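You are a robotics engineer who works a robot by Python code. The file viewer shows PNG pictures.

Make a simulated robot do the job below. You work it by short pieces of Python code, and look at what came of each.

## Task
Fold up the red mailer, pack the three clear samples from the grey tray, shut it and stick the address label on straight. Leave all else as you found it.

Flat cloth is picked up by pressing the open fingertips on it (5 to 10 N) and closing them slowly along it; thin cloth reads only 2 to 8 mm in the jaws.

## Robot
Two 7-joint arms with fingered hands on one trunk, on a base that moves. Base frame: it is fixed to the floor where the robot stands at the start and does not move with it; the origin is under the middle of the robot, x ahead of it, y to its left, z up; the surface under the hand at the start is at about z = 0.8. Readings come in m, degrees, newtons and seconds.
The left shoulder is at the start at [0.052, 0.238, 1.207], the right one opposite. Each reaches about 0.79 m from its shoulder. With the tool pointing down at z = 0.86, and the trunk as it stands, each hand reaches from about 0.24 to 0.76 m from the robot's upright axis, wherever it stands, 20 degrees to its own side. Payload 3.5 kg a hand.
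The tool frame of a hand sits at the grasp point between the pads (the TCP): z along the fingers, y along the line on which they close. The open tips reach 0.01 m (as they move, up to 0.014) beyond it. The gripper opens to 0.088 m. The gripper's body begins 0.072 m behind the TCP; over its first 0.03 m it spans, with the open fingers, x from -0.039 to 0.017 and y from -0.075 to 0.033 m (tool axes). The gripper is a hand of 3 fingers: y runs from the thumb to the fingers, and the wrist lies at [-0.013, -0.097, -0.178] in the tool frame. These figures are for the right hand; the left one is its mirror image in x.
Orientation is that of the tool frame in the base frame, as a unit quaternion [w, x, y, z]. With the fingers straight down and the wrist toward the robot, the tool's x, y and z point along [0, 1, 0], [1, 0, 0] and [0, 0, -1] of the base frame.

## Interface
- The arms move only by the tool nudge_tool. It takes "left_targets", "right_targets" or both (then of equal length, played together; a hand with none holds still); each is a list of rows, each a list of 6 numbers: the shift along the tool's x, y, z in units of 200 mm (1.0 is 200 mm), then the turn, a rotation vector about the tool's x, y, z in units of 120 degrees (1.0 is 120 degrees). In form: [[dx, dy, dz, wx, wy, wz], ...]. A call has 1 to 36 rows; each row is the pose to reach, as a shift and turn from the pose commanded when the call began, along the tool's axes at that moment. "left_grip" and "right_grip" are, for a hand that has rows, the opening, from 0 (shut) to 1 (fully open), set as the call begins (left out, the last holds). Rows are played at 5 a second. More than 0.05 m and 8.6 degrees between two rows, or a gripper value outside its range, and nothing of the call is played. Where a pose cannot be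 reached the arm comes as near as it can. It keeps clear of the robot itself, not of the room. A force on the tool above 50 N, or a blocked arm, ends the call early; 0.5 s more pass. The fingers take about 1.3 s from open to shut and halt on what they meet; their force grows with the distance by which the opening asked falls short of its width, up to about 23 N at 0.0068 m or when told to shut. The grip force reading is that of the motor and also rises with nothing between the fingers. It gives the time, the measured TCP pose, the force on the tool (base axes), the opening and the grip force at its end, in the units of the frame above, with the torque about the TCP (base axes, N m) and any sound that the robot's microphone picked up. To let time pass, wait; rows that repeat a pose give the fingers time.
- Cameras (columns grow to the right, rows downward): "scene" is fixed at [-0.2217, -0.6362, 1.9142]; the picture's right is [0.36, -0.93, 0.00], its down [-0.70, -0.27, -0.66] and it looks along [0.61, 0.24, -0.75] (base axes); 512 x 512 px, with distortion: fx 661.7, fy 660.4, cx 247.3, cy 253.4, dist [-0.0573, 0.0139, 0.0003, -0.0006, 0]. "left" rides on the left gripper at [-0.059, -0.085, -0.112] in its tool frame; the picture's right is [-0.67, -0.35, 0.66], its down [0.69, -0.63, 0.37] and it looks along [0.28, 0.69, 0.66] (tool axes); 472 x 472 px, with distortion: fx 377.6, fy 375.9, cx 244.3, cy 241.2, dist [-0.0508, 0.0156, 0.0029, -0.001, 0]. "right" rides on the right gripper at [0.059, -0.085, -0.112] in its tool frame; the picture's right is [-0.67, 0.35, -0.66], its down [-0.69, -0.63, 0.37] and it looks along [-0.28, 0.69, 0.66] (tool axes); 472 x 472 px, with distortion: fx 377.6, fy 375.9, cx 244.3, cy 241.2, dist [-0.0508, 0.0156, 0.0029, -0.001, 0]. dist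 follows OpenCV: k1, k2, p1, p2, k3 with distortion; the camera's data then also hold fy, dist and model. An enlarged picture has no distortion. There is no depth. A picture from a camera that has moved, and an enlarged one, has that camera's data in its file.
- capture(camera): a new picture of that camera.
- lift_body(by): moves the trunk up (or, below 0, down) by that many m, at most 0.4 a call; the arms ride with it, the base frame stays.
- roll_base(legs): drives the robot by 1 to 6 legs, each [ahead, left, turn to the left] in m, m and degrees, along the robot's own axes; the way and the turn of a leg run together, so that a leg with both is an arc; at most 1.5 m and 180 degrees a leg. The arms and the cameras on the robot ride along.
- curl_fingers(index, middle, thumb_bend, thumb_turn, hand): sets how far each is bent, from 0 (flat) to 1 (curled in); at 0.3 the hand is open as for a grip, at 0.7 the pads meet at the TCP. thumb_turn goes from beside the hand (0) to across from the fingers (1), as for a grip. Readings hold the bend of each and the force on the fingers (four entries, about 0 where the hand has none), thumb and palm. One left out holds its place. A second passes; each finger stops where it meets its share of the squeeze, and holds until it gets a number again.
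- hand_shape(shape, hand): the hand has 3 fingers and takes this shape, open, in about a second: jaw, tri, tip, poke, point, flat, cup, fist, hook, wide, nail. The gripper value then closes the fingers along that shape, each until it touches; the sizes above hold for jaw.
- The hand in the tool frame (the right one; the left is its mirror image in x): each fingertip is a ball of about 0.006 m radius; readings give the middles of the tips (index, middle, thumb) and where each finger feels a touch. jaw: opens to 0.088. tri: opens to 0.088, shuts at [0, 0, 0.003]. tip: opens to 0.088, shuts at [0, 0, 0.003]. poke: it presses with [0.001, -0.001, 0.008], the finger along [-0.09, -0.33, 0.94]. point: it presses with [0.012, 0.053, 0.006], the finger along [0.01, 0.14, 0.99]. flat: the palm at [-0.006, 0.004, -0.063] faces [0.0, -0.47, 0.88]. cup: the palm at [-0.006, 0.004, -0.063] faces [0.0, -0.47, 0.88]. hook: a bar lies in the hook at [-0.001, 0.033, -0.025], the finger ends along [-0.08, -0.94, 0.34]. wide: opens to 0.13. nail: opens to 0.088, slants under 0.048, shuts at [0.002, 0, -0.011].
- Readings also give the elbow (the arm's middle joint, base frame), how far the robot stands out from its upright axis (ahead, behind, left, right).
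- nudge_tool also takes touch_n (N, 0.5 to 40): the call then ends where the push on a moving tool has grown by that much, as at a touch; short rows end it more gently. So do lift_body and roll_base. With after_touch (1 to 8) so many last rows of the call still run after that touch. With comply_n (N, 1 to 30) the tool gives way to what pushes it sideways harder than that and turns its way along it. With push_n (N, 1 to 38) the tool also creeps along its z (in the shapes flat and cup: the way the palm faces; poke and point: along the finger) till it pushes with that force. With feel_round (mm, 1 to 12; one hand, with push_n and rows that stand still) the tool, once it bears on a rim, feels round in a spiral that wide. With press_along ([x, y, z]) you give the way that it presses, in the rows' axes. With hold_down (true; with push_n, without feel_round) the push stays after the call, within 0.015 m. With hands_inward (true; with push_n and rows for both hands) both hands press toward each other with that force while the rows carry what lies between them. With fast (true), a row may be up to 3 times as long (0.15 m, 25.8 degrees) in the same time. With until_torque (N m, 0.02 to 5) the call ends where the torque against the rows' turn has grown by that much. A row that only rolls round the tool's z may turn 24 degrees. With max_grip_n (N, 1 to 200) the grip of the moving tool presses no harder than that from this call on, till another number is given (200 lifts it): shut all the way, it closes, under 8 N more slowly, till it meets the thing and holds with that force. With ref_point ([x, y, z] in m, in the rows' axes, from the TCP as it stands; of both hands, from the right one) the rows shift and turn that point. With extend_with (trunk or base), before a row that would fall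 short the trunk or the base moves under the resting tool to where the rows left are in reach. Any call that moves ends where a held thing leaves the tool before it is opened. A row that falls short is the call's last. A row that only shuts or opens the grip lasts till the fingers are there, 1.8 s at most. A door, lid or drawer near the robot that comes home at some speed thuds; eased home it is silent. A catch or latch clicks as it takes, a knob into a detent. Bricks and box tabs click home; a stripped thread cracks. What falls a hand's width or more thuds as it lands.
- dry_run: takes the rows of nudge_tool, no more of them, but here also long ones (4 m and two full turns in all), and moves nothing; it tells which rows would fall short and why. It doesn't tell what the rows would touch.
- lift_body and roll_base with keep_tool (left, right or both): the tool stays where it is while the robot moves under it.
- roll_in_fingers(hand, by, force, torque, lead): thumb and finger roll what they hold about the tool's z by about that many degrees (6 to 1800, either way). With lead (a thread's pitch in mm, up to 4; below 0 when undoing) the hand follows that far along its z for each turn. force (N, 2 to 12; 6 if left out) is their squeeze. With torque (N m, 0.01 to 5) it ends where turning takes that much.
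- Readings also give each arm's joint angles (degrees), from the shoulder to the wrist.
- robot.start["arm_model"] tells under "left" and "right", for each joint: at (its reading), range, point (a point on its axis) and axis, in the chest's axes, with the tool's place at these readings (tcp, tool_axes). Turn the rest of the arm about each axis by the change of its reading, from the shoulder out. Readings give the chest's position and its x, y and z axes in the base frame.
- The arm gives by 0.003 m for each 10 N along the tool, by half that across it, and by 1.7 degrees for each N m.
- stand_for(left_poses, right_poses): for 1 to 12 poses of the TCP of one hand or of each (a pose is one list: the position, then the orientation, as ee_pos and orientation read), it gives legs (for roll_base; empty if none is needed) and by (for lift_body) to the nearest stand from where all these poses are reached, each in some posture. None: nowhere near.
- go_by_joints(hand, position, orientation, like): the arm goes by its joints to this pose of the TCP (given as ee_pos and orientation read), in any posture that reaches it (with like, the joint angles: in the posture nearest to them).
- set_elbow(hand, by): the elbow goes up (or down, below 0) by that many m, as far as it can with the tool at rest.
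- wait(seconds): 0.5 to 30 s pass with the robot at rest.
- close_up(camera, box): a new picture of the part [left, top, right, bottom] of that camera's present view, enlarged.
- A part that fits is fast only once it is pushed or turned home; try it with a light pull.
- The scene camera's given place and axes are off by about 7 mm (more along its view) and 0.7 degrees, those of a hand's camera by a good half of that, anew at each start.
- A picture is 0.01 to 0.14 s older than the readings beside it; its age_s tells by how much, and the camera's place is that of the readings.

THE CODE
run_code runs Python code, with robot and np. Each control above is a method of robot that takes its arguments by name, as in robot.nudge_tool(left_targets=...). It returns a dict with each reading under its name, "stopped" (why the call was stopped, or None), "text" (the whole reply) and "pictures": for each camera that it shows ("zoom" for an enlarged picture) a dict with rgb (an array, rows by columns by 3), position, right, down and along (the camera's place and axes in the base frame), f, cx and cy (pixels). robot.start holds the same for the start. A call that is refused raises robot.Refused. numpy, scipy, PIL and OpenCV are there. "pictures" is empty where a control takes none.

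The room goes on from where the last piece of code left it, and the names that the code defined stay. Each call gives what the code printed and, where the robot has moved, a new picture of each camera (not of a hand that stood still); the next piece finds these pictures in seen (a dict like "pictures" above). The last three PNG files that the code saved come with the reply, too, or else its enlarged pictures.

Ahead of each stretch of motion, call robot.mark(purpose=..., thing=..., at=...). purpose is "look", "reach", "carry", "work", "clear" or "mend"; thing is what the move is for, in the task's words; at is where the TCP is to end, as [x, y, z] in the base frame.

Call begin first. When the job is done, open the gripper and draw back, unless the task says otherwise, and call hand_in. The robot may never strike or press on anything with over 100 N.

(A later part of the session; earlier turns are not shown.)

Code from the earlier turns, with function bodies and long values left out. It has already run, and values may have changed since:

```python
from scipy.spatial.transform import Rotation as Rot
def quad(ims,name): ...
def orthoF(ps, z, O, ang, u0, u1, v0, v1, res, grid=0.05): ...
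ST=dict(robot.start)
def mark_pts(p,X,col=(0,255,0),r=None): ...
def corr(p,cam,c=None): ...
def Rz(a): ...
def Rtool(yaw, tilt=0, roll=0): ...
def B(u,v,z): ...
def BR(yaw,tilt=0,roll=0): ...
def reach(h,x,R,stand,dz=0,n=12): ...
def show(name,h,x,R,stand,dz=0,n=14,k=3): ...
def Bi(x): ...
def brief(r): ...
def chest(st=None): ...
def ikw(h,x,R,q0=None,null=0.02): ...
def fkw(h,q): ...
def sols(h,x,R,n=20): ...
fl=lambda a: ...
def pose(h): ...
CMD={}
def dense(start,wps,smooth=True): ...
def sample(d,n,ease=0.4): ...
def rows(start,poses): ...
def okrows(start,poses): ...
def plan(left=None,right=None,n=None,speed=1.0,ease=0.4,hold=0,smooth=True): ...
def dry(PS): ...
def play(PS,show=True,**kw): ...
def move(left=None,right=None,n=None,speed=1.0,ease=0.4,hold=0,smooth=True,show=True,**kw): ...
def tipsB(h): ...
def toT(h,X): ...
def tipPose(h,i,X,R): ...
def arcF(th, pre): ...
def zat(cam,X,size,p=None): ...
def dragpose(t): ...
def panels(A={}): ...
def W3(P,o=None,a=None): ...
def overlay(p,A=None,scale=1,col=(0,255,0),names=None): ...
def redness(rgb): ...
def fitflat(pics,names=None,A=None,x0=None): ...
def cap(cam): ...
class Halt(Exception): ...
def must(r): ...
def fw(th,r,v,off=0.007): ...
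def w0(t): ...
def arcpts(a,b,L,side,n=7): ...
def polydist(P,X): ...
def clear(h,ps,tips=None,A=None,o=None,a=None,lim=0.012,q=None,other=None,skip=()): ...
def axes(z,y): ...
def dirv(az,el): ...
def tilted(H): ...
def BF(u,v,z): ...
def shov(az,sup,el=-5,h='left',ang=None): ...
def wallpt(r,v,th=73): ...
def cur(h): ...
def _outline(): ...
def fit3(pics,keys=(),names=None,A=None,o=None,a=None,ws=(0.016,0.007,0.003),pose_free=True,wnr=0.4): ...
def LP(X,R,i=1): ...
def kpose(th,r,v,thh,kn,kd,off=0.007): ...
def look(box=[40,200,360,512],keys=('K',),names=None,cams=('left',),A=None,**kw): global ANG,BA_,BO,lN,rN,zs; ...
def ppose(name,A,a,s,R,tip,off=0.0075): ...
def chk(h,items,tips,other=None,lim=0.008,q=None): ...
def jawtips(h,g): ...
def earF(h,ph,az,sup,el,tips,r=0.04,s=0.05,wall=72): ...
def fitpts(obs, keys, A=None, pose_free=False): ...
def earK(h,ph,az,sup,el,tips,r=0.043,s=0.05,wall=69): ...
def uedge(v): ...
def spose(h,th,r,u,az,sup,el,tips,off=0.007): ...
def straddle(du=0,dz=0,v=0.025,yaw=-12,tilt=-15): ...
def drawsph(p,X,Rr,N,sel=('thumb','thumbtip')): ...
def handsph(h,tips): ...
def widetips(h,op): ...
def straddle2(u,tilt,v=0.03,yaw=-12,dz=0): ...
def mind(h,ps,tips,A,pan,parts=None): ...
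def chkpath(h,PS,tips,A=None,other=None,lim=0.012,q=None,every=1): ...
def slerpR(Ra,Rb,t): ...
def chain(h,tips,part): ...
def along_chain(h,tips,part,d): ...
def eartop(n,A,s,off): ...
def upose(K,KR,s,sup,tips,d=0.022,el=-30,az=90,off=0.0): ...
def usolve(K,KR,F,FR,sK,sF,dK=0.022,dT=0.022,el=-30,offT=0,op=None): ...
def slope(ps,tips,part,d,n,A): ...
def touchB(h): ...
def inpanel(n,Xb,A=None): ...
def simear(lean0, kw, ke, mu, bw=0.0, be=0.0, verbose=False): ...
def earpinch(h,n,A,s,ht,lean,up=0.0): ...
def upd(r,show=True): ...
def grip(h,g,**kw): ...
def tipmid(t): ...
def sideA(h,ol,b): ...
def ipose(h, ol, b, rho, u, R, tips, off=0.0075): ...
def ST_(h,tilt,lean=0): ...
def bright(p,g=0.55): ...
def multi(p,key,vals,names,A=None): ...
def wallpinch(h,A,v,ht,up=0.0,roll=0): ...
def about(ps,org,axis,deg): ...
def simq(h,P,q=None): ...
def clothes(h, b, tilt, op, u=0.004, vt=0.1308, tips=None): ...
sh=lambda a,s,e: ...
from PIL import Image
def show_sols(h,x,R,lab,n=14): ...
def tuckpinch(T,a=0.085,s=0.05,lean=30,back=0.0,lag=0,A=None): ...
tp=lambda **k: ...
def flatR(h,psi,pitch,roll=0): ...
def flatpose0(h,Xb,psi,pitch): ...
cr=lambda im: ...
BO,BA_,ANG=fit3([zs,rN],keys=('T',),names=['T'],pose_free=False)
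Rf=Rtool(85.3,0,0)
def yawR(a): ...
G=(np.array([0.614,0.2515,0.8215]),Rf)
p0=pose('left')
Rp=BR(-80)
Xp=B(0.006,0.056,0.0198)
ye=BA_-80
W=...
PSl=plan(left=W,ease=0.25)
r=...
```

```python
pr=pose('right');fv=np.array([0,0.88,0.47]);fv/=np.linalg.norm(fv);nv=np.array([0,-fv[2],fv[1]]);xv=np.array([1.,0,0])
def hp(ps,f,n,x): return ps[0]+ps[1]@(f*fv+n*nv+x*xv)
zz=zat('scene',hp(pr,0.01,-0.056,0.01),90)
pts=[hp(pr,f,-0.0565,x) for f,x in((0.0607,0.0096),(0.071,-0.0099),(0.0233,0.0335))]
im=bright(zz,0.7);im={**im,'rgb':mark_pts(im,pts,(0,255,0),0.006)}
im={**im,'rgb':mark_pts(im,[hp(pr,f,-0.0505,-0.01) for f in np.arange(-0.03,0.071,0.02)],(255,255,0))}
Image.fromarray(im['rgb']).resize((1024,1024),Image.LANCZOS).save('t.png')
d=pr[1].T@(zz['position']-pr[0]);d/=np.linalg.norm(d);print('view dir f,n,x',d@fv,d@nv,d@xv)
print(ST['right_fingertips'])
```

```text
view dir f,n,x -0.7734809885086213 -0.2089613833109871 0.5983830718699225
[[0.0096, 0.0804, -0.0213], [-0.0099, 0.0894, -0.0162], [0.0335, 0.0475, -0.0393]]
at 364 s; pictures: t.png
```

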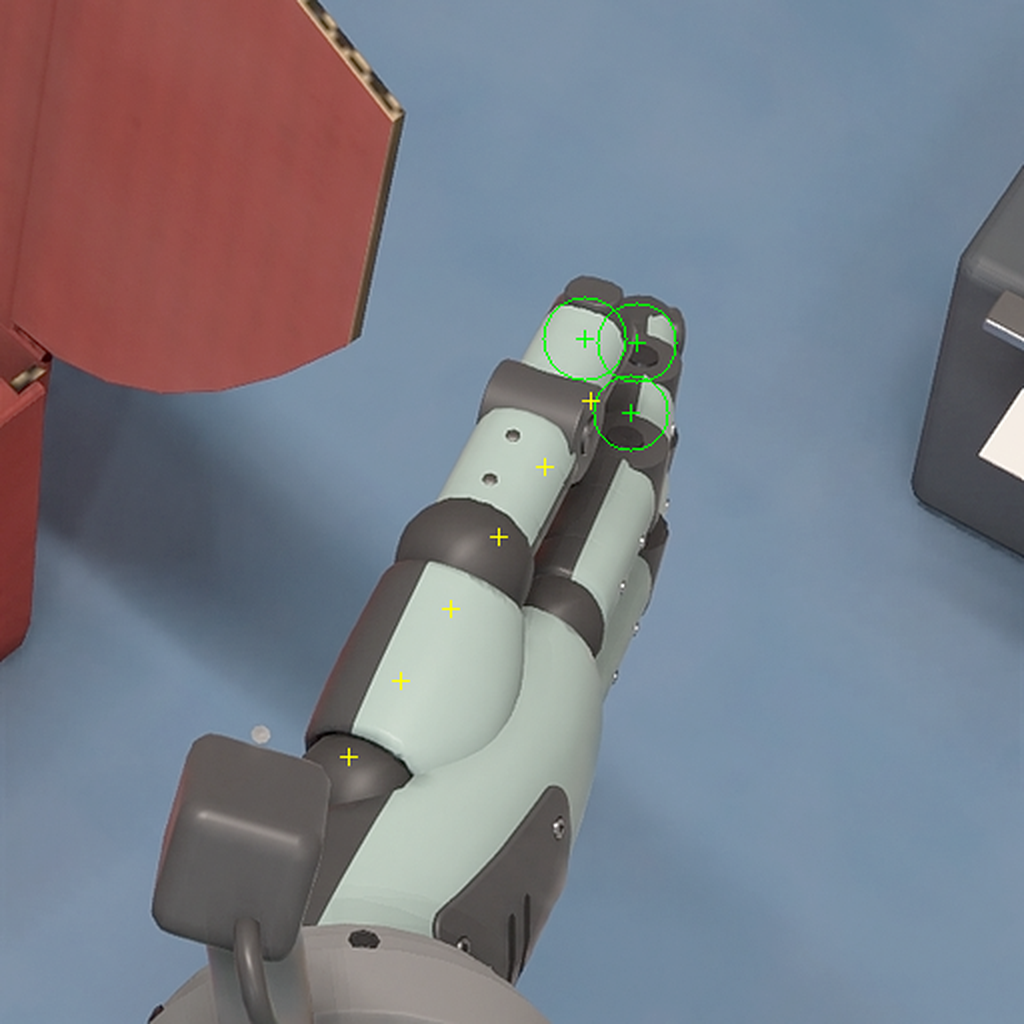

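```python
FLAT=np.array([[0.0096,0.0804,-0.0213],[-0.0099,0.0894,-0.0162],[0.0335,0.0475,-0.0393]])
gv=fv*np.cos(np.radians(10))+nv*np.sin(np.radians(10));mv=-fv*np.sin(np.radians(10))+nv*np.cos(np.radians(10))
def mir(h): return np.array([-1,1,1.]) if h=='left' else np.ones(3)
def fingR(h,pe,pitch=10,roll=8):
    s=1 if h=='right' else -1
    g=dirv(s*pe,0)*np.cos(np.radians(pitch))-np.array([0,0,1.])*np.sin(np.radians(pitch));m=dirv(s*(pe+90),0)
    m=Rot.from_rotvec(np.radians(roll*s)*g).apply(m)
    return Rz(BA_)@np.c_[np.cross(g,m),g,m]@np.c_[xv,gv,mv].T
def padpose(h,Xb,L,pe,pitch=10,roll=8):
    R=fingR(h,pe,pitch,roll);c=FLAT[1]*mir(h)+0.006*mv-L*gv;return (B(*Xb)-R@c,R)
def flappt(h,A,s,d,off=0.0015):
    panels(A);F=panels.FR['DL' if h=='left' else 'DR'];return F[1]+F[0]@np.array([s*(1 if h=='left' else -1),d,-off])
def AL(al,th,K=None,T=None):
    K=ANG['K'] if K is None else K;return {**ANG,'K':K,'L':180-al-K,'DL':th,'DR':th,'T':ANG['T'] if T is None else T}
_hs=handsph
def flatsph(h,tips):
    S=[];P=lambda f,n,x:(f*fv+n*nv+x*xv)*mir(h)
    for nm,a,b in(('index',(-0.005,-0.069,0.003),(0.0607,-0.0565,0.0096)),('middle',(-0.005,-0.069,-0.012),(0.071,-0.0563,-0.0099))):
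        for j,t in enumerate(np.linspace(0,1,9)): S.append((nm if j<7 else nm+'tip',P(*(np.array(a)*(1-t)+np.array(b)*t)),0.008-0.002*t))
    for p,r in(((0.0233,-0.0569,0.0335),.0065),((0.008,-0.057,0.032),.008),((-0.007,-0.058,0.028),.008),((-0.022,-0.058,0.0235),.0095),((-0.039,-0.058,0.0155),.014),((-0.052,-0.062,0.006),.012)): S.append(('thumb',P(*p),r))
    N,C,Rr=_hs(h,jawtips(h,1));k=[i for i,n in enumerate(N) if n in('palm','wrist','cam')]
    return [s[0] for s in S]+[N[i] for i in k],np.vstack([[s[1] for s in S],C[k]]),np.r_[[s[2] for s in S],Rr[k]]
def handsph(h,tips): return flatsph(h,tips) if np.array(tips)[1][1]>0.08 else _hs(h,tips)
def C1(h,se=0.112,L0=0.042,a1=77,pend=-3):
    sg=1 if h=='left' else -1;out=[];A0={**ANG};a0=180-ANG['K']-ANG['L']
    E0=flappt(h,A0,se,0.068);out.append(('pre',padpose(h,E0+[0.012,0,0],L0,25),A0))
    out.append(('touch',padpose(h,E0,L0,25),A0))
    for al,th,pe in((a0-7,5,25),(a0-10,15,23),(a1+3,30,19),(a1,45,14),(a1,60,8),(a1,75,2),(a1,85,-1),(a1,90-pend,pend)):
        A=AL(al,th);out.append((f'{al:.0f}/{th}',padpose(h,flappt(h,A,se,0.068),L0,pe),A))
    ps=out[-1][1];c=Bi(ps[0]+ps[1]@(FLAT[1]*mir(h)+0.006*mv));l=inpanel('DL' if h=='left' else 'DR',c,A);st,dt=abs(l[0]),l[1];print(h,'tip at',l)
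    for al,K,pe in((68,85,pend),(58,87,pend),(48,89,pend),(40,90,2),(31,90,7)):
        A=AL(al,95,K);out.append((f'{al}',padpose(h,flappt(h,A,st,dt),0,pe),A))
    return out
print(flappt('left',ANG,0.112,0.068),flappt('right',ANG,0.112,0.068))
IT={h:C1(h) for h in('left','right')}
qr=chk('right',IT['right'],FLAT,lim=0.012)
p0=pose('left');PREL=(IT['left'][0][1][0]+Rz(BA_)@np.array([-0.01,0.035,0.0]),IT['left'][0][1][1])
W=[(B(0.0,0.058,0.07),p0[1]),(B(-0.015,0.075,0.125),slerpR(p0[1],PREL[1],0.05)),(B(-0.03,0.15,0.18),slerpR(p0[1],PREL[1],0.45)),PREL]
PSl=plan(left=W);q=chkpath('left',PSl['left'],jawtips('left',0.72),lim=0.02,every=2)
ql=chk('left',IT['left'],FLAT*mir('left'),lim=0.012,q=q)
```

```text
[0.09401952 0.18077096 0.19088896] [ 0.0984215  -0.18078923  0.19052348]
left tip at [ 0.0956  0.0293 -0.0016]
right tip at [-0.0956  0.0293 -0.0016]
pre [ 0.072 -0.133  0.212] [ 49  58 -57  82  27  11 139] 0.0 {'index-DR': 5, 'middle-DR': 3}
touch [ 0.06  -0.133  0.212] [ 47  59 -55  86  28   9 138] 0.0 {'index-DR': 0, 'middle-DR': -1}
88/5 [ 0.04  -0.133  0.212] [ 42  61 -50  91  29   6 136] 0.0 {'index-DR': 1, 'middle-DR': -1}
85/15 [ 0.024 -0.13   0.21 ] [ 35  59 -42  97  31  -1 134] 0.0 {'index-DR': 2, 'middle-DR': -1}
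80/30 [ 0.002 -0.121  0.205] [ 25  51 -31 104  29 -12 132] 0.0 {'index-DR': 2, 'middle-DR': -1}
77/45 [-0.013 -0.107  0.199] [ 18  41 -23 109  24 -23 131] 0.0 {'index-DR': 3, 'middle-DR': -1}
77/60 [-0.018 -0.091  0.196] [ 14  29 -19 112  17 -33 132] 0.0 {'index-DR': 2, 'indextip-DR': 11, 'middle-DR': -1, 'middletip-DR': 10}
77/75 [-0.019 -0.072  0.195] [ 12  18 -17 114   8 -39 132] 0.0 {'index-DR': 1, 'indextip-DR': 7, 'middle-DR': -1, 'middletip-DR': 6}
77/85 [-0.018 -0.06   0.194] [ 12  11 -16 113   2 -41 131] 0.0 {'index-DR': 1, 'indextip-DR': 4, 'middle-DR': -1, 'middletip-DR': 3}
77/93 [-0.016 -0.05   0.194] [ 11   7 -16 113  -2 -42 131] 0.0 {'index-DR': 0, 'indextip-DR': 1, 'middle-DR': -1, 'middletip-DR': 0}
68 [-0.03  -0.049  0.185] [  8   6 -17 114  -4 -40 130] 0.0 {'index-DR': 1, 'indextip-DR': 1, 'middle-DR': 0, 'middletip-DR': 0}
58 [-0.045 -0.049  0.174] [  5   5 -18 115  -6 -38 130] 0.0 {'index-DR': 0, 'indextip-DR': 0, 'middle-DR': -1, 'middletip-DR': 0}
48 [-0.058 -0.049  0.16 ] [  2   5 -18 115  -9 -35 129] 0.0 {'index-DR': 0, 'indextip-DR': 0, 'middle-DR': -1, 'middletip-DR': 0, 'thumb-T': 5}
40 [-0.071 -0.054  0.147] [  1  12 -20 115  -3 -30 128] 0.0 {'indextip-L': 12, 'thumb-L': 9, 'index-DR': 1, 'indextip-DR': 0, 'middle-DR': 1, 'middletip-DR': 0, 'thumb-DR': 8, 'thumb-T': -2}
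31 [-0.081 -0.059  0.132] [  1  19 -21 114   1 -24 127] 0.0 {'indextip-L': 9, 'thumb-L': 2, 'index-DR': 3, 'indextip-DR': 1, 'middle-DR': 2, 'middletip-DR': 0, 'thumb-DR': 4, 'thumb-T': -1}
0 [0.003 0.056 0.048] [ 61  14 -37  49  95 -78 -34] 0.0 {'thumb-FL': 17, 'thumbtip-FL': 18, 'thumb-OL': 19, 'thumb-SL': 15, 'thumb-IL': 13, 'thumbtip-IL': 14}
2 [-0.01   0.069  0.112] [ 60  21 -36  65 100 -85 -18] 0.0 {}
4 [-0.022  0.092  0.142] [ 56  27 -32  72 106 -86  -9] 0.0 {}
6 [-0.03   0.118  0.16 ] [ 51  31 -28  77 112 -83  -1] 0.0 {}
8 [-0.033  0.142  0.173] [ 46  34 -23  80 116 -78   5] 0.0 {}
10 [-0.028  0.151  0.183] [ 41  34 -19  81 117 -72  12] 0.0 {}
12 [-0.015  0.157  0.193] [ 38  33 -17  82 115 -64  21] 0.0 {}
14 [0.001 0.162 0.201] [ 35  32 -15  83 112 -56  30] 0.0 {}
16 [0.02  0.166 0.207] [ 34  31 -15  83 106 -47  40] 0.0 {}
18 [0.04  0.168 0.211] [ 34  30 -16  83  99 -39  51] 0.0 {'index-DL': 7, 'indextip-DL': 6, 'middle-DL': 8, 'middletip-DL': 6}
20 [0.057 0.168 0.212] [ 35  29 -18  82  90 -32  64] 0.0 {'index-DL': 7, 'indextip-DL': -3, 'middle-DL': 5, 'middletip-DL': -6}
pre [0.067 0.133 0.212] [ 38  26 -20  80  84 -30  68] 0.0 {'index-DL': 5, 'middle-DL': 3}
touch [0.055 0.133 0.212] [ 36  26 -20  84  80 -30  71] 0.0 {'index-DL': 0, 'middle-DL': -1}
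88/5 [0.04  0.133 0.212] [ 33  27 -20  88  77 -31  75] 0.0 {'index-DL': 1, 'middle-DL': -1}
85/15 [0.024 0.13  0.21 ] [ 30  25 -19  94  67 -32  83] 0.0 {'index-DL': 2, 'middle-DL': -1}
80/30 [0.002 0.121 0.205] [ 24  19 -16 101  52 -35  93] 0.0 {'index-DL': 2, 'middle-DL': -1}
77/45 [-0.013  0.107  0.199] [ 19  10 -14 105  39 -38  97] 0.0 {'index-DL': 3, 'middle-DL': -1}
77/60 [-0.018  0.091  0.196] [ 15   0 -12 107  25 -40  99] 0.0 {'index-DL': 2, 'indextip-DL': 11, 'middle-DL': -1, 'middletip-DL': 10}
77/75 [-0.019  0.072  0.195] [ 12 -11 -12 106  11 -39 100] 0.0 {'index-DL': 1, 'indextip-DL': 7, 'middle-DL': -1, 'middletip-DL': 6}
77/85 [-0.018  0.06   0.194] [ 11 -17 -12 105   3 -37 100] 0.0 {'index-DL': 1, 'indextip-DL': 4, 'middle-DL': -1, 'middletip-DL': 3}
77/93 [-0.016  0.05   0.194] [ 11 -20 -12 103  -3 -35 101] 0.0 {'index-DL': 0, 'indextip-DL': 1, 'middle-DL': -1, 'middletip-DL': 0}
68 [-0.03   0.049  0.185] [  7 -20 -14 105  -4 -33 101] 0.0 {'index-DL': 1, 'indextip-DL': 1, 'middle-DL': 0, 'middletip-DL': 0}
58 [-0.045  0.049  0.174] [  4 -19 -16 106  -5 -31 102] 0.0 {'index-DL': 0, 'indextip-DL': 0, 'middle-DL': -1, 'middletip-DL': 0}
48 [-0.058  0.049  0.16 ] [  0 -18 -18 106  -7 -28 102] 0.0 {'index-DL': 0, 'indextip-DL': 0, 'middle-DL': -1, 'middletip-DL': 0, 'thumb-T': 5}
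40 [-0.071  0.054  0.147] [  1 -10 -20 108   1 -28 103] 0.0 {'indextip-L': 12, 'thumb-L': 9, 'index-DL': 1, 'indextip-DL': 0, 'middle-DL': 1, 'middletip-DL': 0, 'thumb-DL': 8, 'thumb-T': -2}
31 [-0.081  0.059  0.132] [  2  -1 -23 107   8 -26 103] 0.0 {'indextip-L': 9, 'thumb-L': 2, 'index-DL': 3, 'indextip-DL': 1, 'middle-DL': 2, 'middletip-DL': 0, 'thumb-DL': 4, 'thumb-T': -1}
at 364 s; pictures: none, as the robot has not moved
```

```python
def C1(h,se=0.112,L0=0.042,a1=77,pend=-3,roll=13,pitch=9):
    out=[];A0={**ANG};a0=180-ANG['K']-ANG['L'];kw=dict(pitch=pitch,roll=roll)
    E0=flappt(h,A0,se,0.068);out.append(('pre',padpose(h,E0+[0.012,0,0],L0,25,**kw),A0))
    out.append(('touch',padpose(h,E0,L0,25,**kw),A0))
    for al,th,pe in((a0-7,5,25),(a0-10,15,23),(a1+3,30,19),(a1,45,14),(a1,60,8),(a1,75,2),(a1,85,-1),(a1,90-pend,pend)):
        A=AL(al,th);out.append((f'{al:.0f}/{th}',padpose(h,flappt(h,A,se,0.068),L0,pe,**kw),A))
    ps=out[-1][1];c=Bi(ps[0]+ps[1]@(FLAT[1]*mir(h)+0.006*mv));l=inpanel('DL' if h=='left' else 'DR',c,A);st,dt=abs(l[0]),l[1]
    for al,K,pe in((68,85,pend),(58,87,pend),(49,89,pend+2),(40,90,6),(31,90,12)):
        A=AL(al,95,K);out.append((f'{al}',padpose(h,flappt(h,A,st,dt),0,pe,**kw),A))
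    return out
IT={h:C1(h) for h in('left','right')}
qr=chk('right',IT['right'][8:],FLAT,lim=0.012,q=qr)
PREL=(IT['left'][0][1][0]+Rz(BA_)@np.array([-0.02,0.06,0.0]),IT['left'][0][1][1])
W=[(B(0.002,0.056,0.07),p0[1]),(B(-0.012,0.07,0.125),slerpR(p0[1],PREL[1],0.04)),(B(-0.025,0.17,0.18),slerpR(p0[1],PREL[1],0.45)),PREL]
PSl=plan(left=W);q=chkpath('left',PSl['left'],jawtips('left',0.7),lim=0.02,every=2)
rr=robot.dry_run(left_targets=rows(p0,PSl['left'][1::2]+[i[1] for i in IT['left']]));print(rr['text'])
rr=robot.dry_run(right_targets=rows(pose('right'),[i[1] for i in IT['right']]));print(rr['text'])
print(sols('left',*IT['left'][9][1],n=25))
```

```text
77/85 [-0.017 -0.062  0.199] [ 10   8 -14 113   2 -37 130] 0.0 {'index-DR': 2, 'indextip-DR': 5, 'middle-DR': -1, 'middletip-DR': 3}
77/93 [-0.016 -0.052  0.199] [ 10   3 -14 112  -3 -37 130] 0.0 {'index-DR': 1, 'indextip-DR': 2, 'middle-DR': -2, 'middletip-DR': 0}
68 [-0.03  -0.051  0.19 ] [  7   2 -15 113  -4 -36 129] 0.0 {'index-DR': 2, 'indextip-DR': 2, 'middle-DR': -1, 'middletip-DR': 0}
58 [-0.045 -0.051  0.178] [  3   2 -16 114  -6 -33 128] 0.0 {'index-DR': 2, 'indextip-DR': 2, 'middle-DR': -1, 'middletip-DR': 0}
49 [-0.06  -0.053  0.166] [  1   5 -17 115  -5 -30 127] 0.0 {'index-DR': 2, 'indextip-DR': 2, 'middle-DR': 0, 'middletip-DR': 0, 'thumb-T': 9}
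40 [-0.075 -0.06   0.152] [  0  15 -19 115   3 -25 127] 0.0 {'index-DR': 5, 'indextip-DR': 3, 'middle-DR': 2, 'middletip-DR': 0, 'thumb-DR': 12, 'thumb-T': 6}
31 [-0.085 -0.067  0.137] [  1  24 -22 113   8 -17 126] 0.0 {'indextip-L': 10, 'thumb-L': 9, 'index-DR': 6, 'indextip-DR': 3, 'middle-DR': 4, 'middletip-DR': 0, 'thumb-DR': 10, 'thumb-T': 9}
0 [0.004 0.056 0.049] [ 61  13 -37  49  95 -78 -34] 0.0 {'thumb-FL': 18, 'thumbtip-FL': 19, 'thumb-SL': 15, 'thumb-IL': 14, 'thumbtip-IL': 15}
2 [-0.009  0.065  0.115] [ 61  20 -36  64 100 -85 -18] 0.0 {}
4 [-0.02   0.091  0.143] [ 57  26 -32  71 107 -86 -10] 0.0 {}
6 [-0.028  0.126  0.16 ] [ 51  31 -27  75 114 -84  -3] 0.0 {}
8 [-0.03   0.158  0.172] [ 46  35 -22  76 120 -81   3] 0.0 {}
10 [-0.022  0.171  0.183] [ 42  35 -18  76 122 -75  10] 0.0 {}
12 [-0.009  0.178  0.194] [ 38  34 -15  77 122 -67  18] 0.0 {}
14 [0.005 0.184 0.203] [ 35  33 -13  79 119 -58  27] 0.0 {}
16 [0.021 0.189 0.21 ] [ 33  32 -13  81 114 -49  37] 0.0 {}
18 [0.035 0.192 0.214] [ 32  32 -14  83 107 -39  48] 0.0 {'middletip-DL': 19}
20 [0.048 0.194 0.217] [ 32  32 -17  84  99 -31  61] 0.0 {'indextip-DL': 17, 'middletip-DL': 14}
every row is in reach
left fingertips at the last pose, as now bent (base frame): [[0.397, -0.189, 0.936], [0.395, -0.19, 0.922], [0.339, -0.188, 0.946]]
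every row is in reach
right fingertips at the last pose, as now bent (base frame): [[0.34, -0.382, 0.925], [0.347, -0.38, 0.905], [0.308, -0.372, 0.956]]
[(39, [82, 34, -106, 105, 9, -94, -105], [-0.23, 0.35, 0.36]), (38, [85, 33, -109, 105, 11, -96, -101], [-0.22, 0.35, 0.37]), (28, [51, 33, -69, 105, -11, -76, -144], [-0.3, 0.39, 0.23]), (26, [49, 32, -68, 105, -11, -75, -146], [-0.3, 0.39, 0.22]), (22, [18, 1, -27, 103, -20, -42, 150], [-0.44, 0.26, 0.11]), (21, [17, -2, -25, 103, -19, -39, 144], [-0.45, 0.25, 0.11]), (17, [102, 23, -130, 104, 26, -102, -77], [-0.21, 0.27, 0.44]), (16, [42, 29, -59, 105, -15, -69, -156], [-0.33, 0.38, 0.19]), (16, [15, -7, -22, 103, -17, -37, 136], [-0.46, 0.23, 0.11]), (15, [42, 28, -58, 105, -16, -68, -157], [-0.33, 0.38, 0.19]), (15, [14, -8, -21, 103, -16, -36, 133], [-0.46, 0.22, 0.11]), (12, [39, 27, -56, 104, -17, -66, -160], [-0.34, 0.37, 0.18]), (10, [108, 17, -137, 104, 32, -102, -68], [-0.21, 0.24, 0.46]), (10, [22, 7, -33, 104, -22, -47, 162], [-0.42, 0.29, 0.12]), (9, [22, 7, -33, 104, -22, -47, 163], [-0.42, 0.29, 0.12]), (9, [12, -14, -16, 103, -11, -33, 119], [-0.47, 0.19, 0.11]), (2, [10, -21, -11, 103, -3, -31, 104], [-0.48, 0.16, 0.12]), (2, [10, -21, -11, 103, -3, -31, 103], [-0.48, 0.16, 0.12])]
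at 364 s; pictures: scene
```

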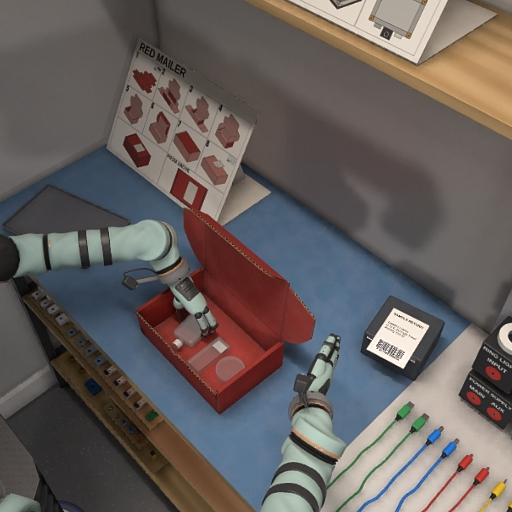

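```python
CMD.pop('left',None)
lo=(p0[0]-[0,0,0.003],p0[1])
robot.mark(purpose='carry',thing='clear flask',at=lo[0].tolist())
must(play({'left':[lo]},show=False));print(Bi(pose('left')[0]),ST['left_ft_force'])
p1=pose('left');CMD.pop('left',None)
robot.mark(purpose='reach',thing='left dust flap of the red mailer',at=IT['left'][0][1][0].tolist())
P=[p1]*3+plan(left=W)['left']
r=play({'left':P},left_grip=0.7,max_grip_n=200)
upd(robot.hand_shape(shape='flat',hand='left'),False);print(ST['left_fingertips'])
zs=zat('scene',B(0.03,-0.0,0.13),270);rN=cap('right');lN=cap('left')
BO,BA_,ANG=fit3([zs,rN,lN],keys=('K','L','F','DR','DL'),names=['L','DL','DR','F','OL','OR'],ws=(0.007,0.003))
Image.fromarray(overlay(zs,ANG,2)).save('o1.png');quad([overlay(lN),overlay(rN)],'o2.png')
```

```text
[0.00551562 0.05527206 0.0215    ] [0.5, 0.2, 0.6]
t 371.2 stopped: None
  left box [0.0477 0.1934 0.2166] F [-0.2 -0.4 -0.6] op 0.0611 ff [0.0, 0.0, 0.1, 0.0, 0.0, 0.1] q [34, 36, -21, 84, 103, -27, 58]
  right box [ 0.0223 -0.1938  0.206 ] F [ 0.1 -0.   0.2] op 0.0 ff [0.1, 0.0, 0.0, 0.0, 0.0, 0.1] q [63, 76, -81, 89, 16, 21, 154]
  | left joints allow a turn about the tool's z of: [80.0, -110.0]
  err left 0.0011 0.5 rows 25
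[[-0.0102, 0.0788, -0.0173], [0.0093, 0.0843, -0.0116], [-0.0393, 0.045, -0.0384]]
fit d [0.0035 0.0038 0.    ] ang -26.53 {'K': np.float64(85.7), 'L': np.float64(-0.4), 'F': np.float64(84.7), 'DR': np.float64(0.1), 'DL': np.float64(2.6)} -111.8
at 372 s; pictures: scene, left, o1.png, o2.png
```

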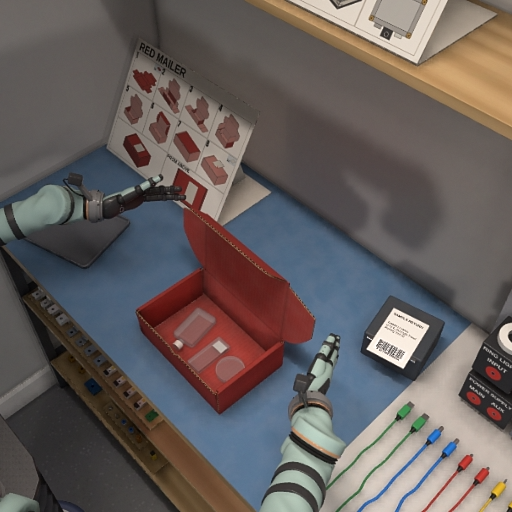

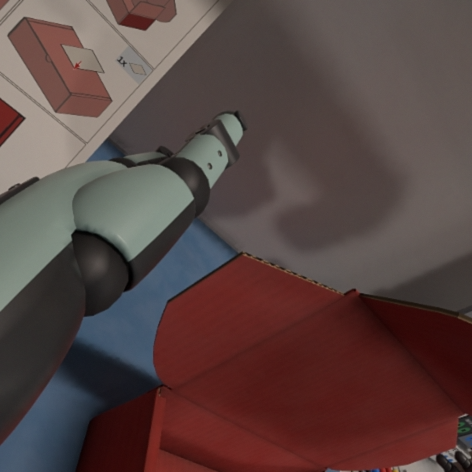

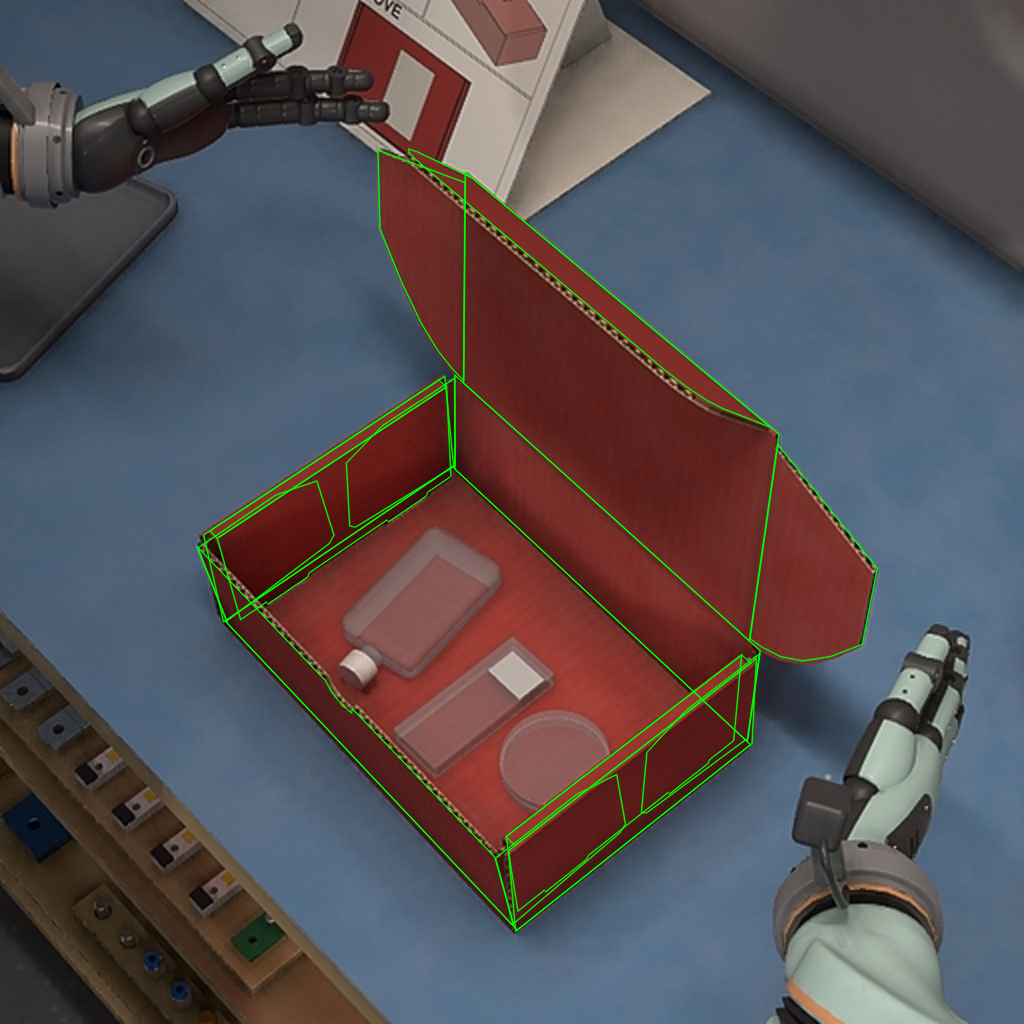

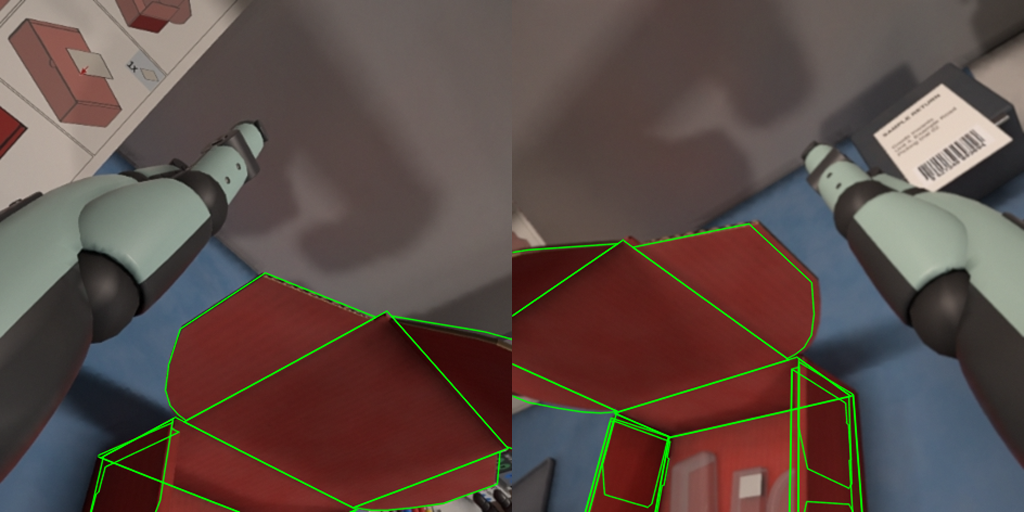

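```python
Z={}
for h in('left','right'):
    Z[h]=zat(h,W3(flappt(h,ANG,0.095,0.05))[0],150)
quad([overlay(bright(Z[h],0.6)) for h in Z]+[bright(Z[h],0.6) for h in Z],'o2.png')
print(Z['left']['rgb'].shape)
```

```text
(472, 472, 3)
at 372 s; pictures: o2.png
```

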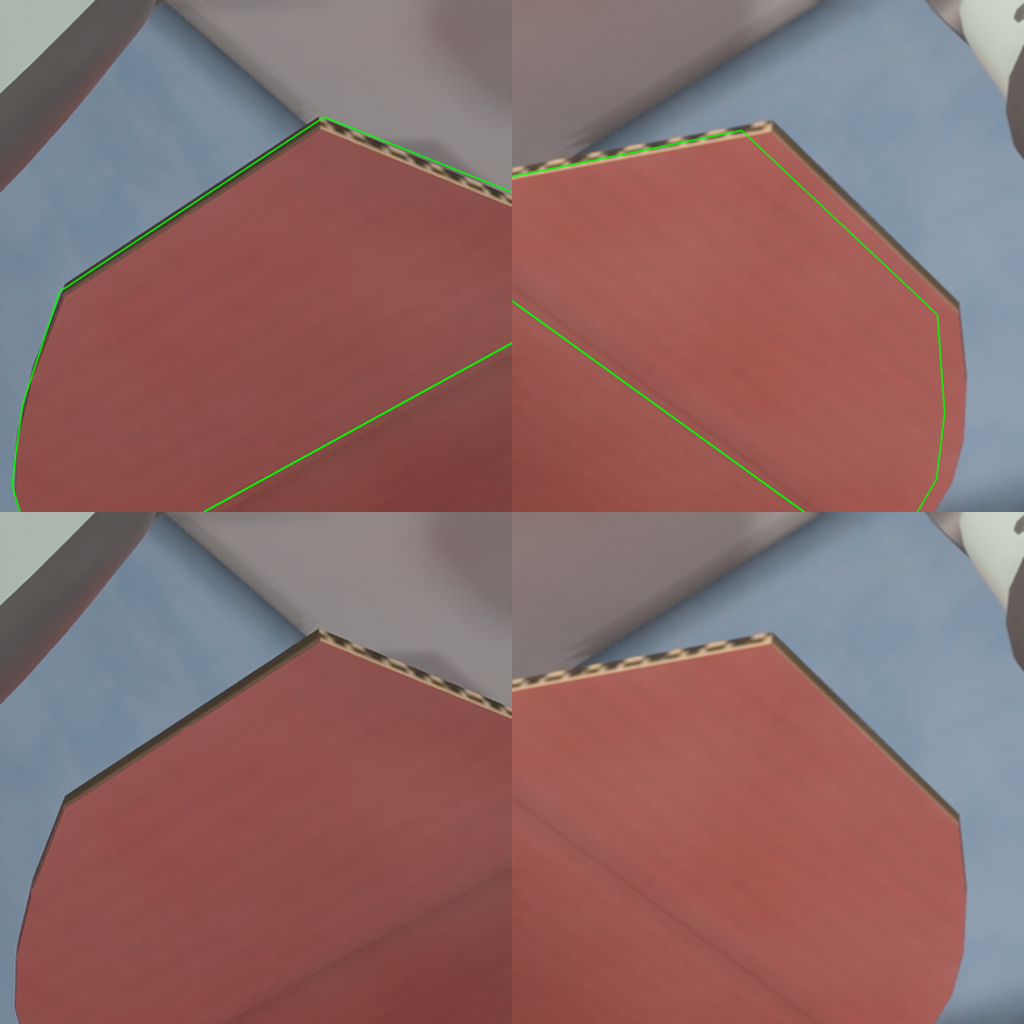

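```python
BO=B(0,-0.0018,0)
IT={h:C1(h) for h in('left','right')};CMD.clear()
def seg(a,b,n): return [(a[0]+(b[0]-a[0])*t,slerpR(a[1],b[1],t)) for t in np.arange(1,n+1)/n]
PS=plan(left=[IT['left'][0][1]],right=[IT['right'][0][1]],n=5,ease=0.6)
for h in PS:
    I=[i[1] for i in IT[h]];PS[h]+=seg(I[0],I[1],1)+seg(I[1],I[2],2)+seg(I[2],I[3],2)+seg(I[3],I[4],2)
print([i[0] for i in IT['left']])
chkpath('left',PS['left'][:6],FLAT*mir('left'),lim=0.012);chkpath('right',PS['right'][:6],FLAT,lim=0.012)
robot.mark(purpose='work',thing='dust flaps of the red mailer',at=IT['right'][9][1][0].tolist())
r=play(PS)
def view(A,size=280,c=(0.03,0,0.13)):
    global zs,lN,rN
    zs=zat('scene',B(*c),size);rN=cap('right');lN=cap('left')
    Image.fromarray(overlay(zs,A,2)).save('o1.png');quad([overlay(bright(lN,0.7),A),overlay(bright(rN,0.7),A)],'o2.png')
view(IT['left'][4][2]);print(ST['left_fingertips'],ST['right_fingertips'])
```

```text
['pre', 'touch', '88/5', '85/15', '80/30', '77/45', '77/60', '77/75', '77/85', '77/93', '68', '58', '49', '40', '31']
0 [0.048 0.184 0.217] [ 35  35 -22  83 101 -26  59] 0.0 {}
1 [0.053 0.17  0.217] [ 36  34 -24  82  98 -24  61] 0.0 {}
2 [0.059 0.156 0.217] [ 38  32 -26  81  95 -23  64] 0.0 {}
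3 [0.064 0.142 0.217] [ 39  31 -27  80  93 -21  66] 0.0 {'index-DL': 12, 'middle-DL': 8}
4 [0.067 0.134 0.217] [ 40  30 -28  79  91 -21  67] 0.0 {'index-DL': 6, 'middle-DL': 3}
5 [0.055 0.134 0.217] [ 38  32 -28  83  86 -20  72] 0.0 {'index-DL': 1, 'middle-DL': -1}
0 [ 0.026 -0.187  0.208] [ 61  74 -78  87  19  21 152] 0.0 {}
1 [ 0.038 -0.173  0.21 ] [ 57  70 -72  86  24  18 148] 0.0 {}
2 [ 0.051 -0.157  0.213] [ 53  65 -66  84  28  16 144] 0.0 {}
3 [ 0.062 -0.143  0.215] [ 50  61 -60  83  30  14 140] 0.0 {'index-DR': 11, 'middle-DR': 8}
4 [ 0.07  -0.134  0.217] [ 48  57 -56  81  31  13 137] 0.0 {'index-DR': 6, 'middle-DR': 3}
5 [ 0.058 -0.134  0.217] [ 46  58 -54  85  33  11 136] 0.0 {'index-DR': 1, 'middle-DR': -1}
t 375.0 stopped: None
  left box [2.000e-04 1.237e-01 2.119e-01] F [-0.2  5.4  2.8] op 0.0 ff [3.4, 3.2, 0.1, 0.1, 0.1, 0.0] q [24, 21, -17, 101, 50, -31, 98]
  right box [ 0.0014 -0.1263  0.2113] F [ 1.3 -6.   2.2] op 0.0805 ff [0.5, 5.7, 0.0, 0.0, 0.0, 0.0] q [24, 50, -29, 103, 26, -11, 136]
  | left_touch: [[-0.0049, 0.0548, -0.0368], [0.0098, 0.0612, -0.0378], -]
  | right_touch: [[0.0066, 0.0569, -0.0379], [-0.009, 0.0632, -0.0376], -]
  | left joints allow a turn about the tool's z of: [130.0, -120.0]
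  | right joints allow a turn about the tool's z of: [40.0, -140.0]
  err left 0.0024 1.0 rows 12
  err right 0.0043 0.7 rows 12
[[-0.0111, 0.0802, -0.0189], [0.0076, 0.0891, -0.0166], [-0.0336, 0.0479, -0.04]] [[0.0096, 0.0804, -0.0213], [-0.0078, 0.0919, -0.0201], [0.0335, 0.0475, -0.0393]]
at 375 s; pictures: scene, right, left, o1.png, o2.png
```

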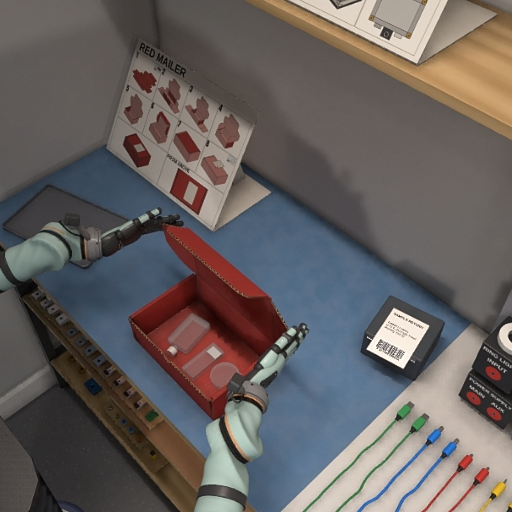

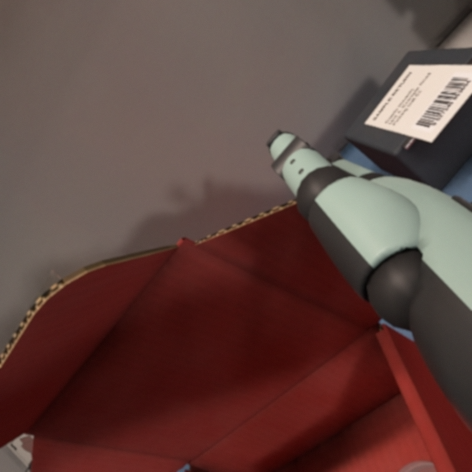

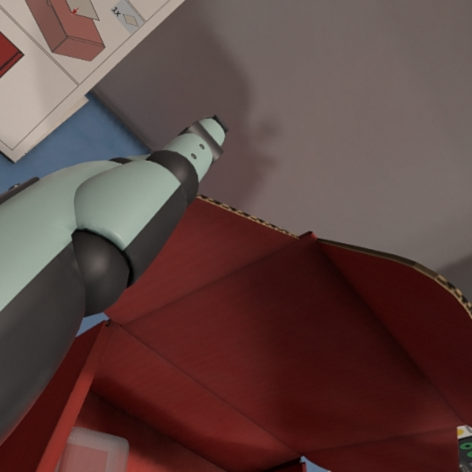

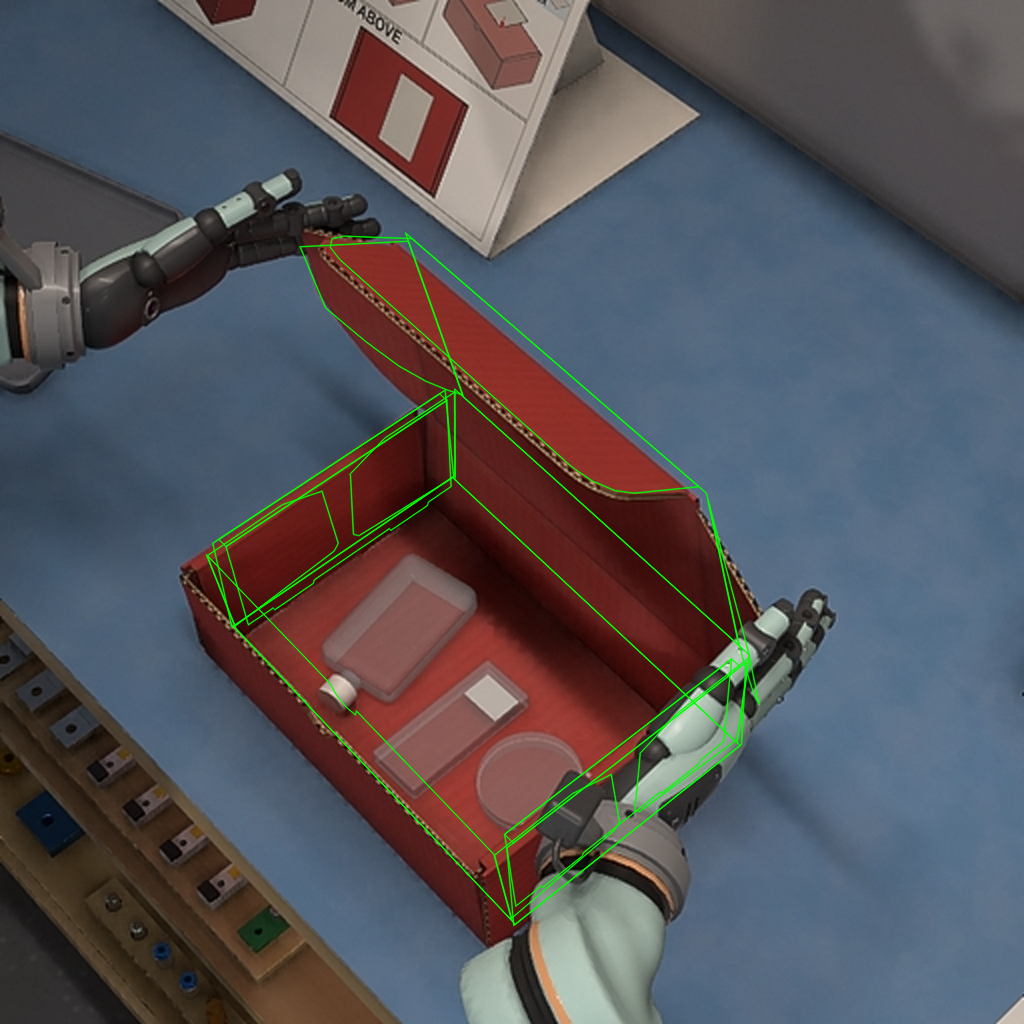

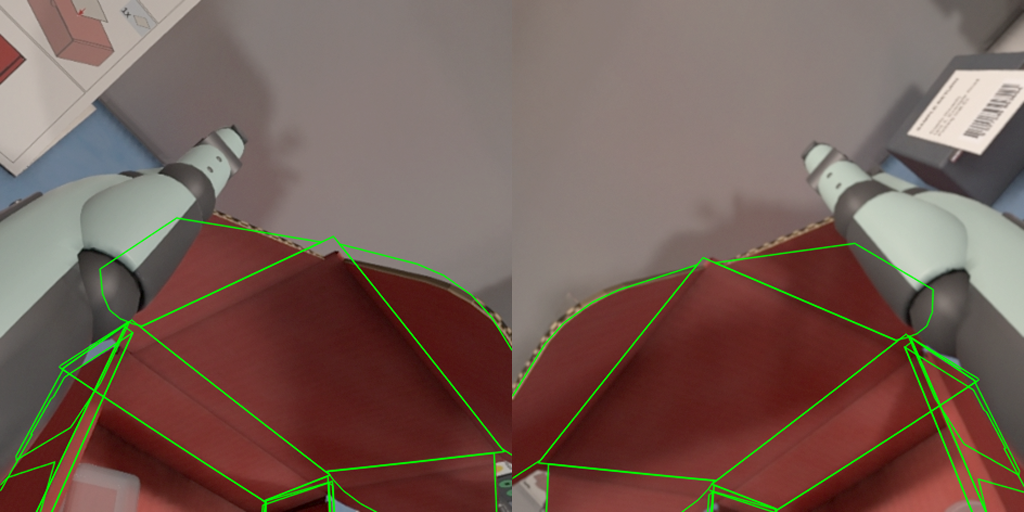

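```python
BO0,BA0=BO.copy(),BA_
obs=[(lN,'L',(-0.1128,0.1545),(312,234)),(rN,'L',(0.1128,0.1545),(182,241)),(lN,'L',(-0.1128,0),(112,322)),(rN,'L',(0.1128,0),(380,324)),
     (zs,'F',(-0.1205,0.077) ,(487/2,872/2)),(zs,'F',(0.1205,0.077),(184/2,574/2)),(zs,'F',(0.1205,0),(203/2,650/2)),(zs,'F',(-0.1205,0),(492/2,948/2)),(zs,'L',(0.1128,0.1545),(696/2,495/2))]
BO,BA_,A1=fitpts(obs,('K','L','F'),AL(82,10),pose_free=True)
for h,n in(('left','DL'),('right','DR')):
    ps=pose(h)
    for t in ST[h+'_touch']:
        if t is not None and not isinstance(t,str):
            X=Bi(ps[0]+ps[1]@np.array(t));l=inpanel(n,X,{**A1,n:0});print(h,X.round(4),l,'angle',round(np.degrees(np.arctan2(l[2],l[1])),1),'r',round(np.hypot(l[1],l[2]),4))
quad([multi(lN,'DL',(-10,5,20),['DL'],A1),multi(rN,'DR',(-10,5,20),['DR'],A1)],'o2.png');Image.fromarray(overlay(zs,A1,2)).save('o1.png')
```

```text
{'K': 85.0, 'L': 11.1, 'F': 90.5} res mm [  0.9  -1.1  -3.7  -0.4   7.2   2.1 -11.6   4.6  -1.8   0.6   2.4   0.4
   2.5   3.7  -0.9   0.5   1.1   3.2] [-0.0204 -0.0039  0.    ] -25.49
left [0.0612 0.1799 0.2   ] [0.1228 0.0671 0.0118] angle 10.0 r 0.0681
left [0.0635 0.1806 0.1842] [0.1067 0.0678 0.0111] angle 9.3 r 0.0687
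right [ 0.0579 -0.1787  0.2002] [-0.1233  0.0659  0.015 ] angle 12.8 r 0.0676
right [ 0.0604 -0.1781  0.1836] [-0.1065  0.0653  0.0143] angle 12.4 r 0.0668
at 375 s; pictures: o2.png, o1.png
```

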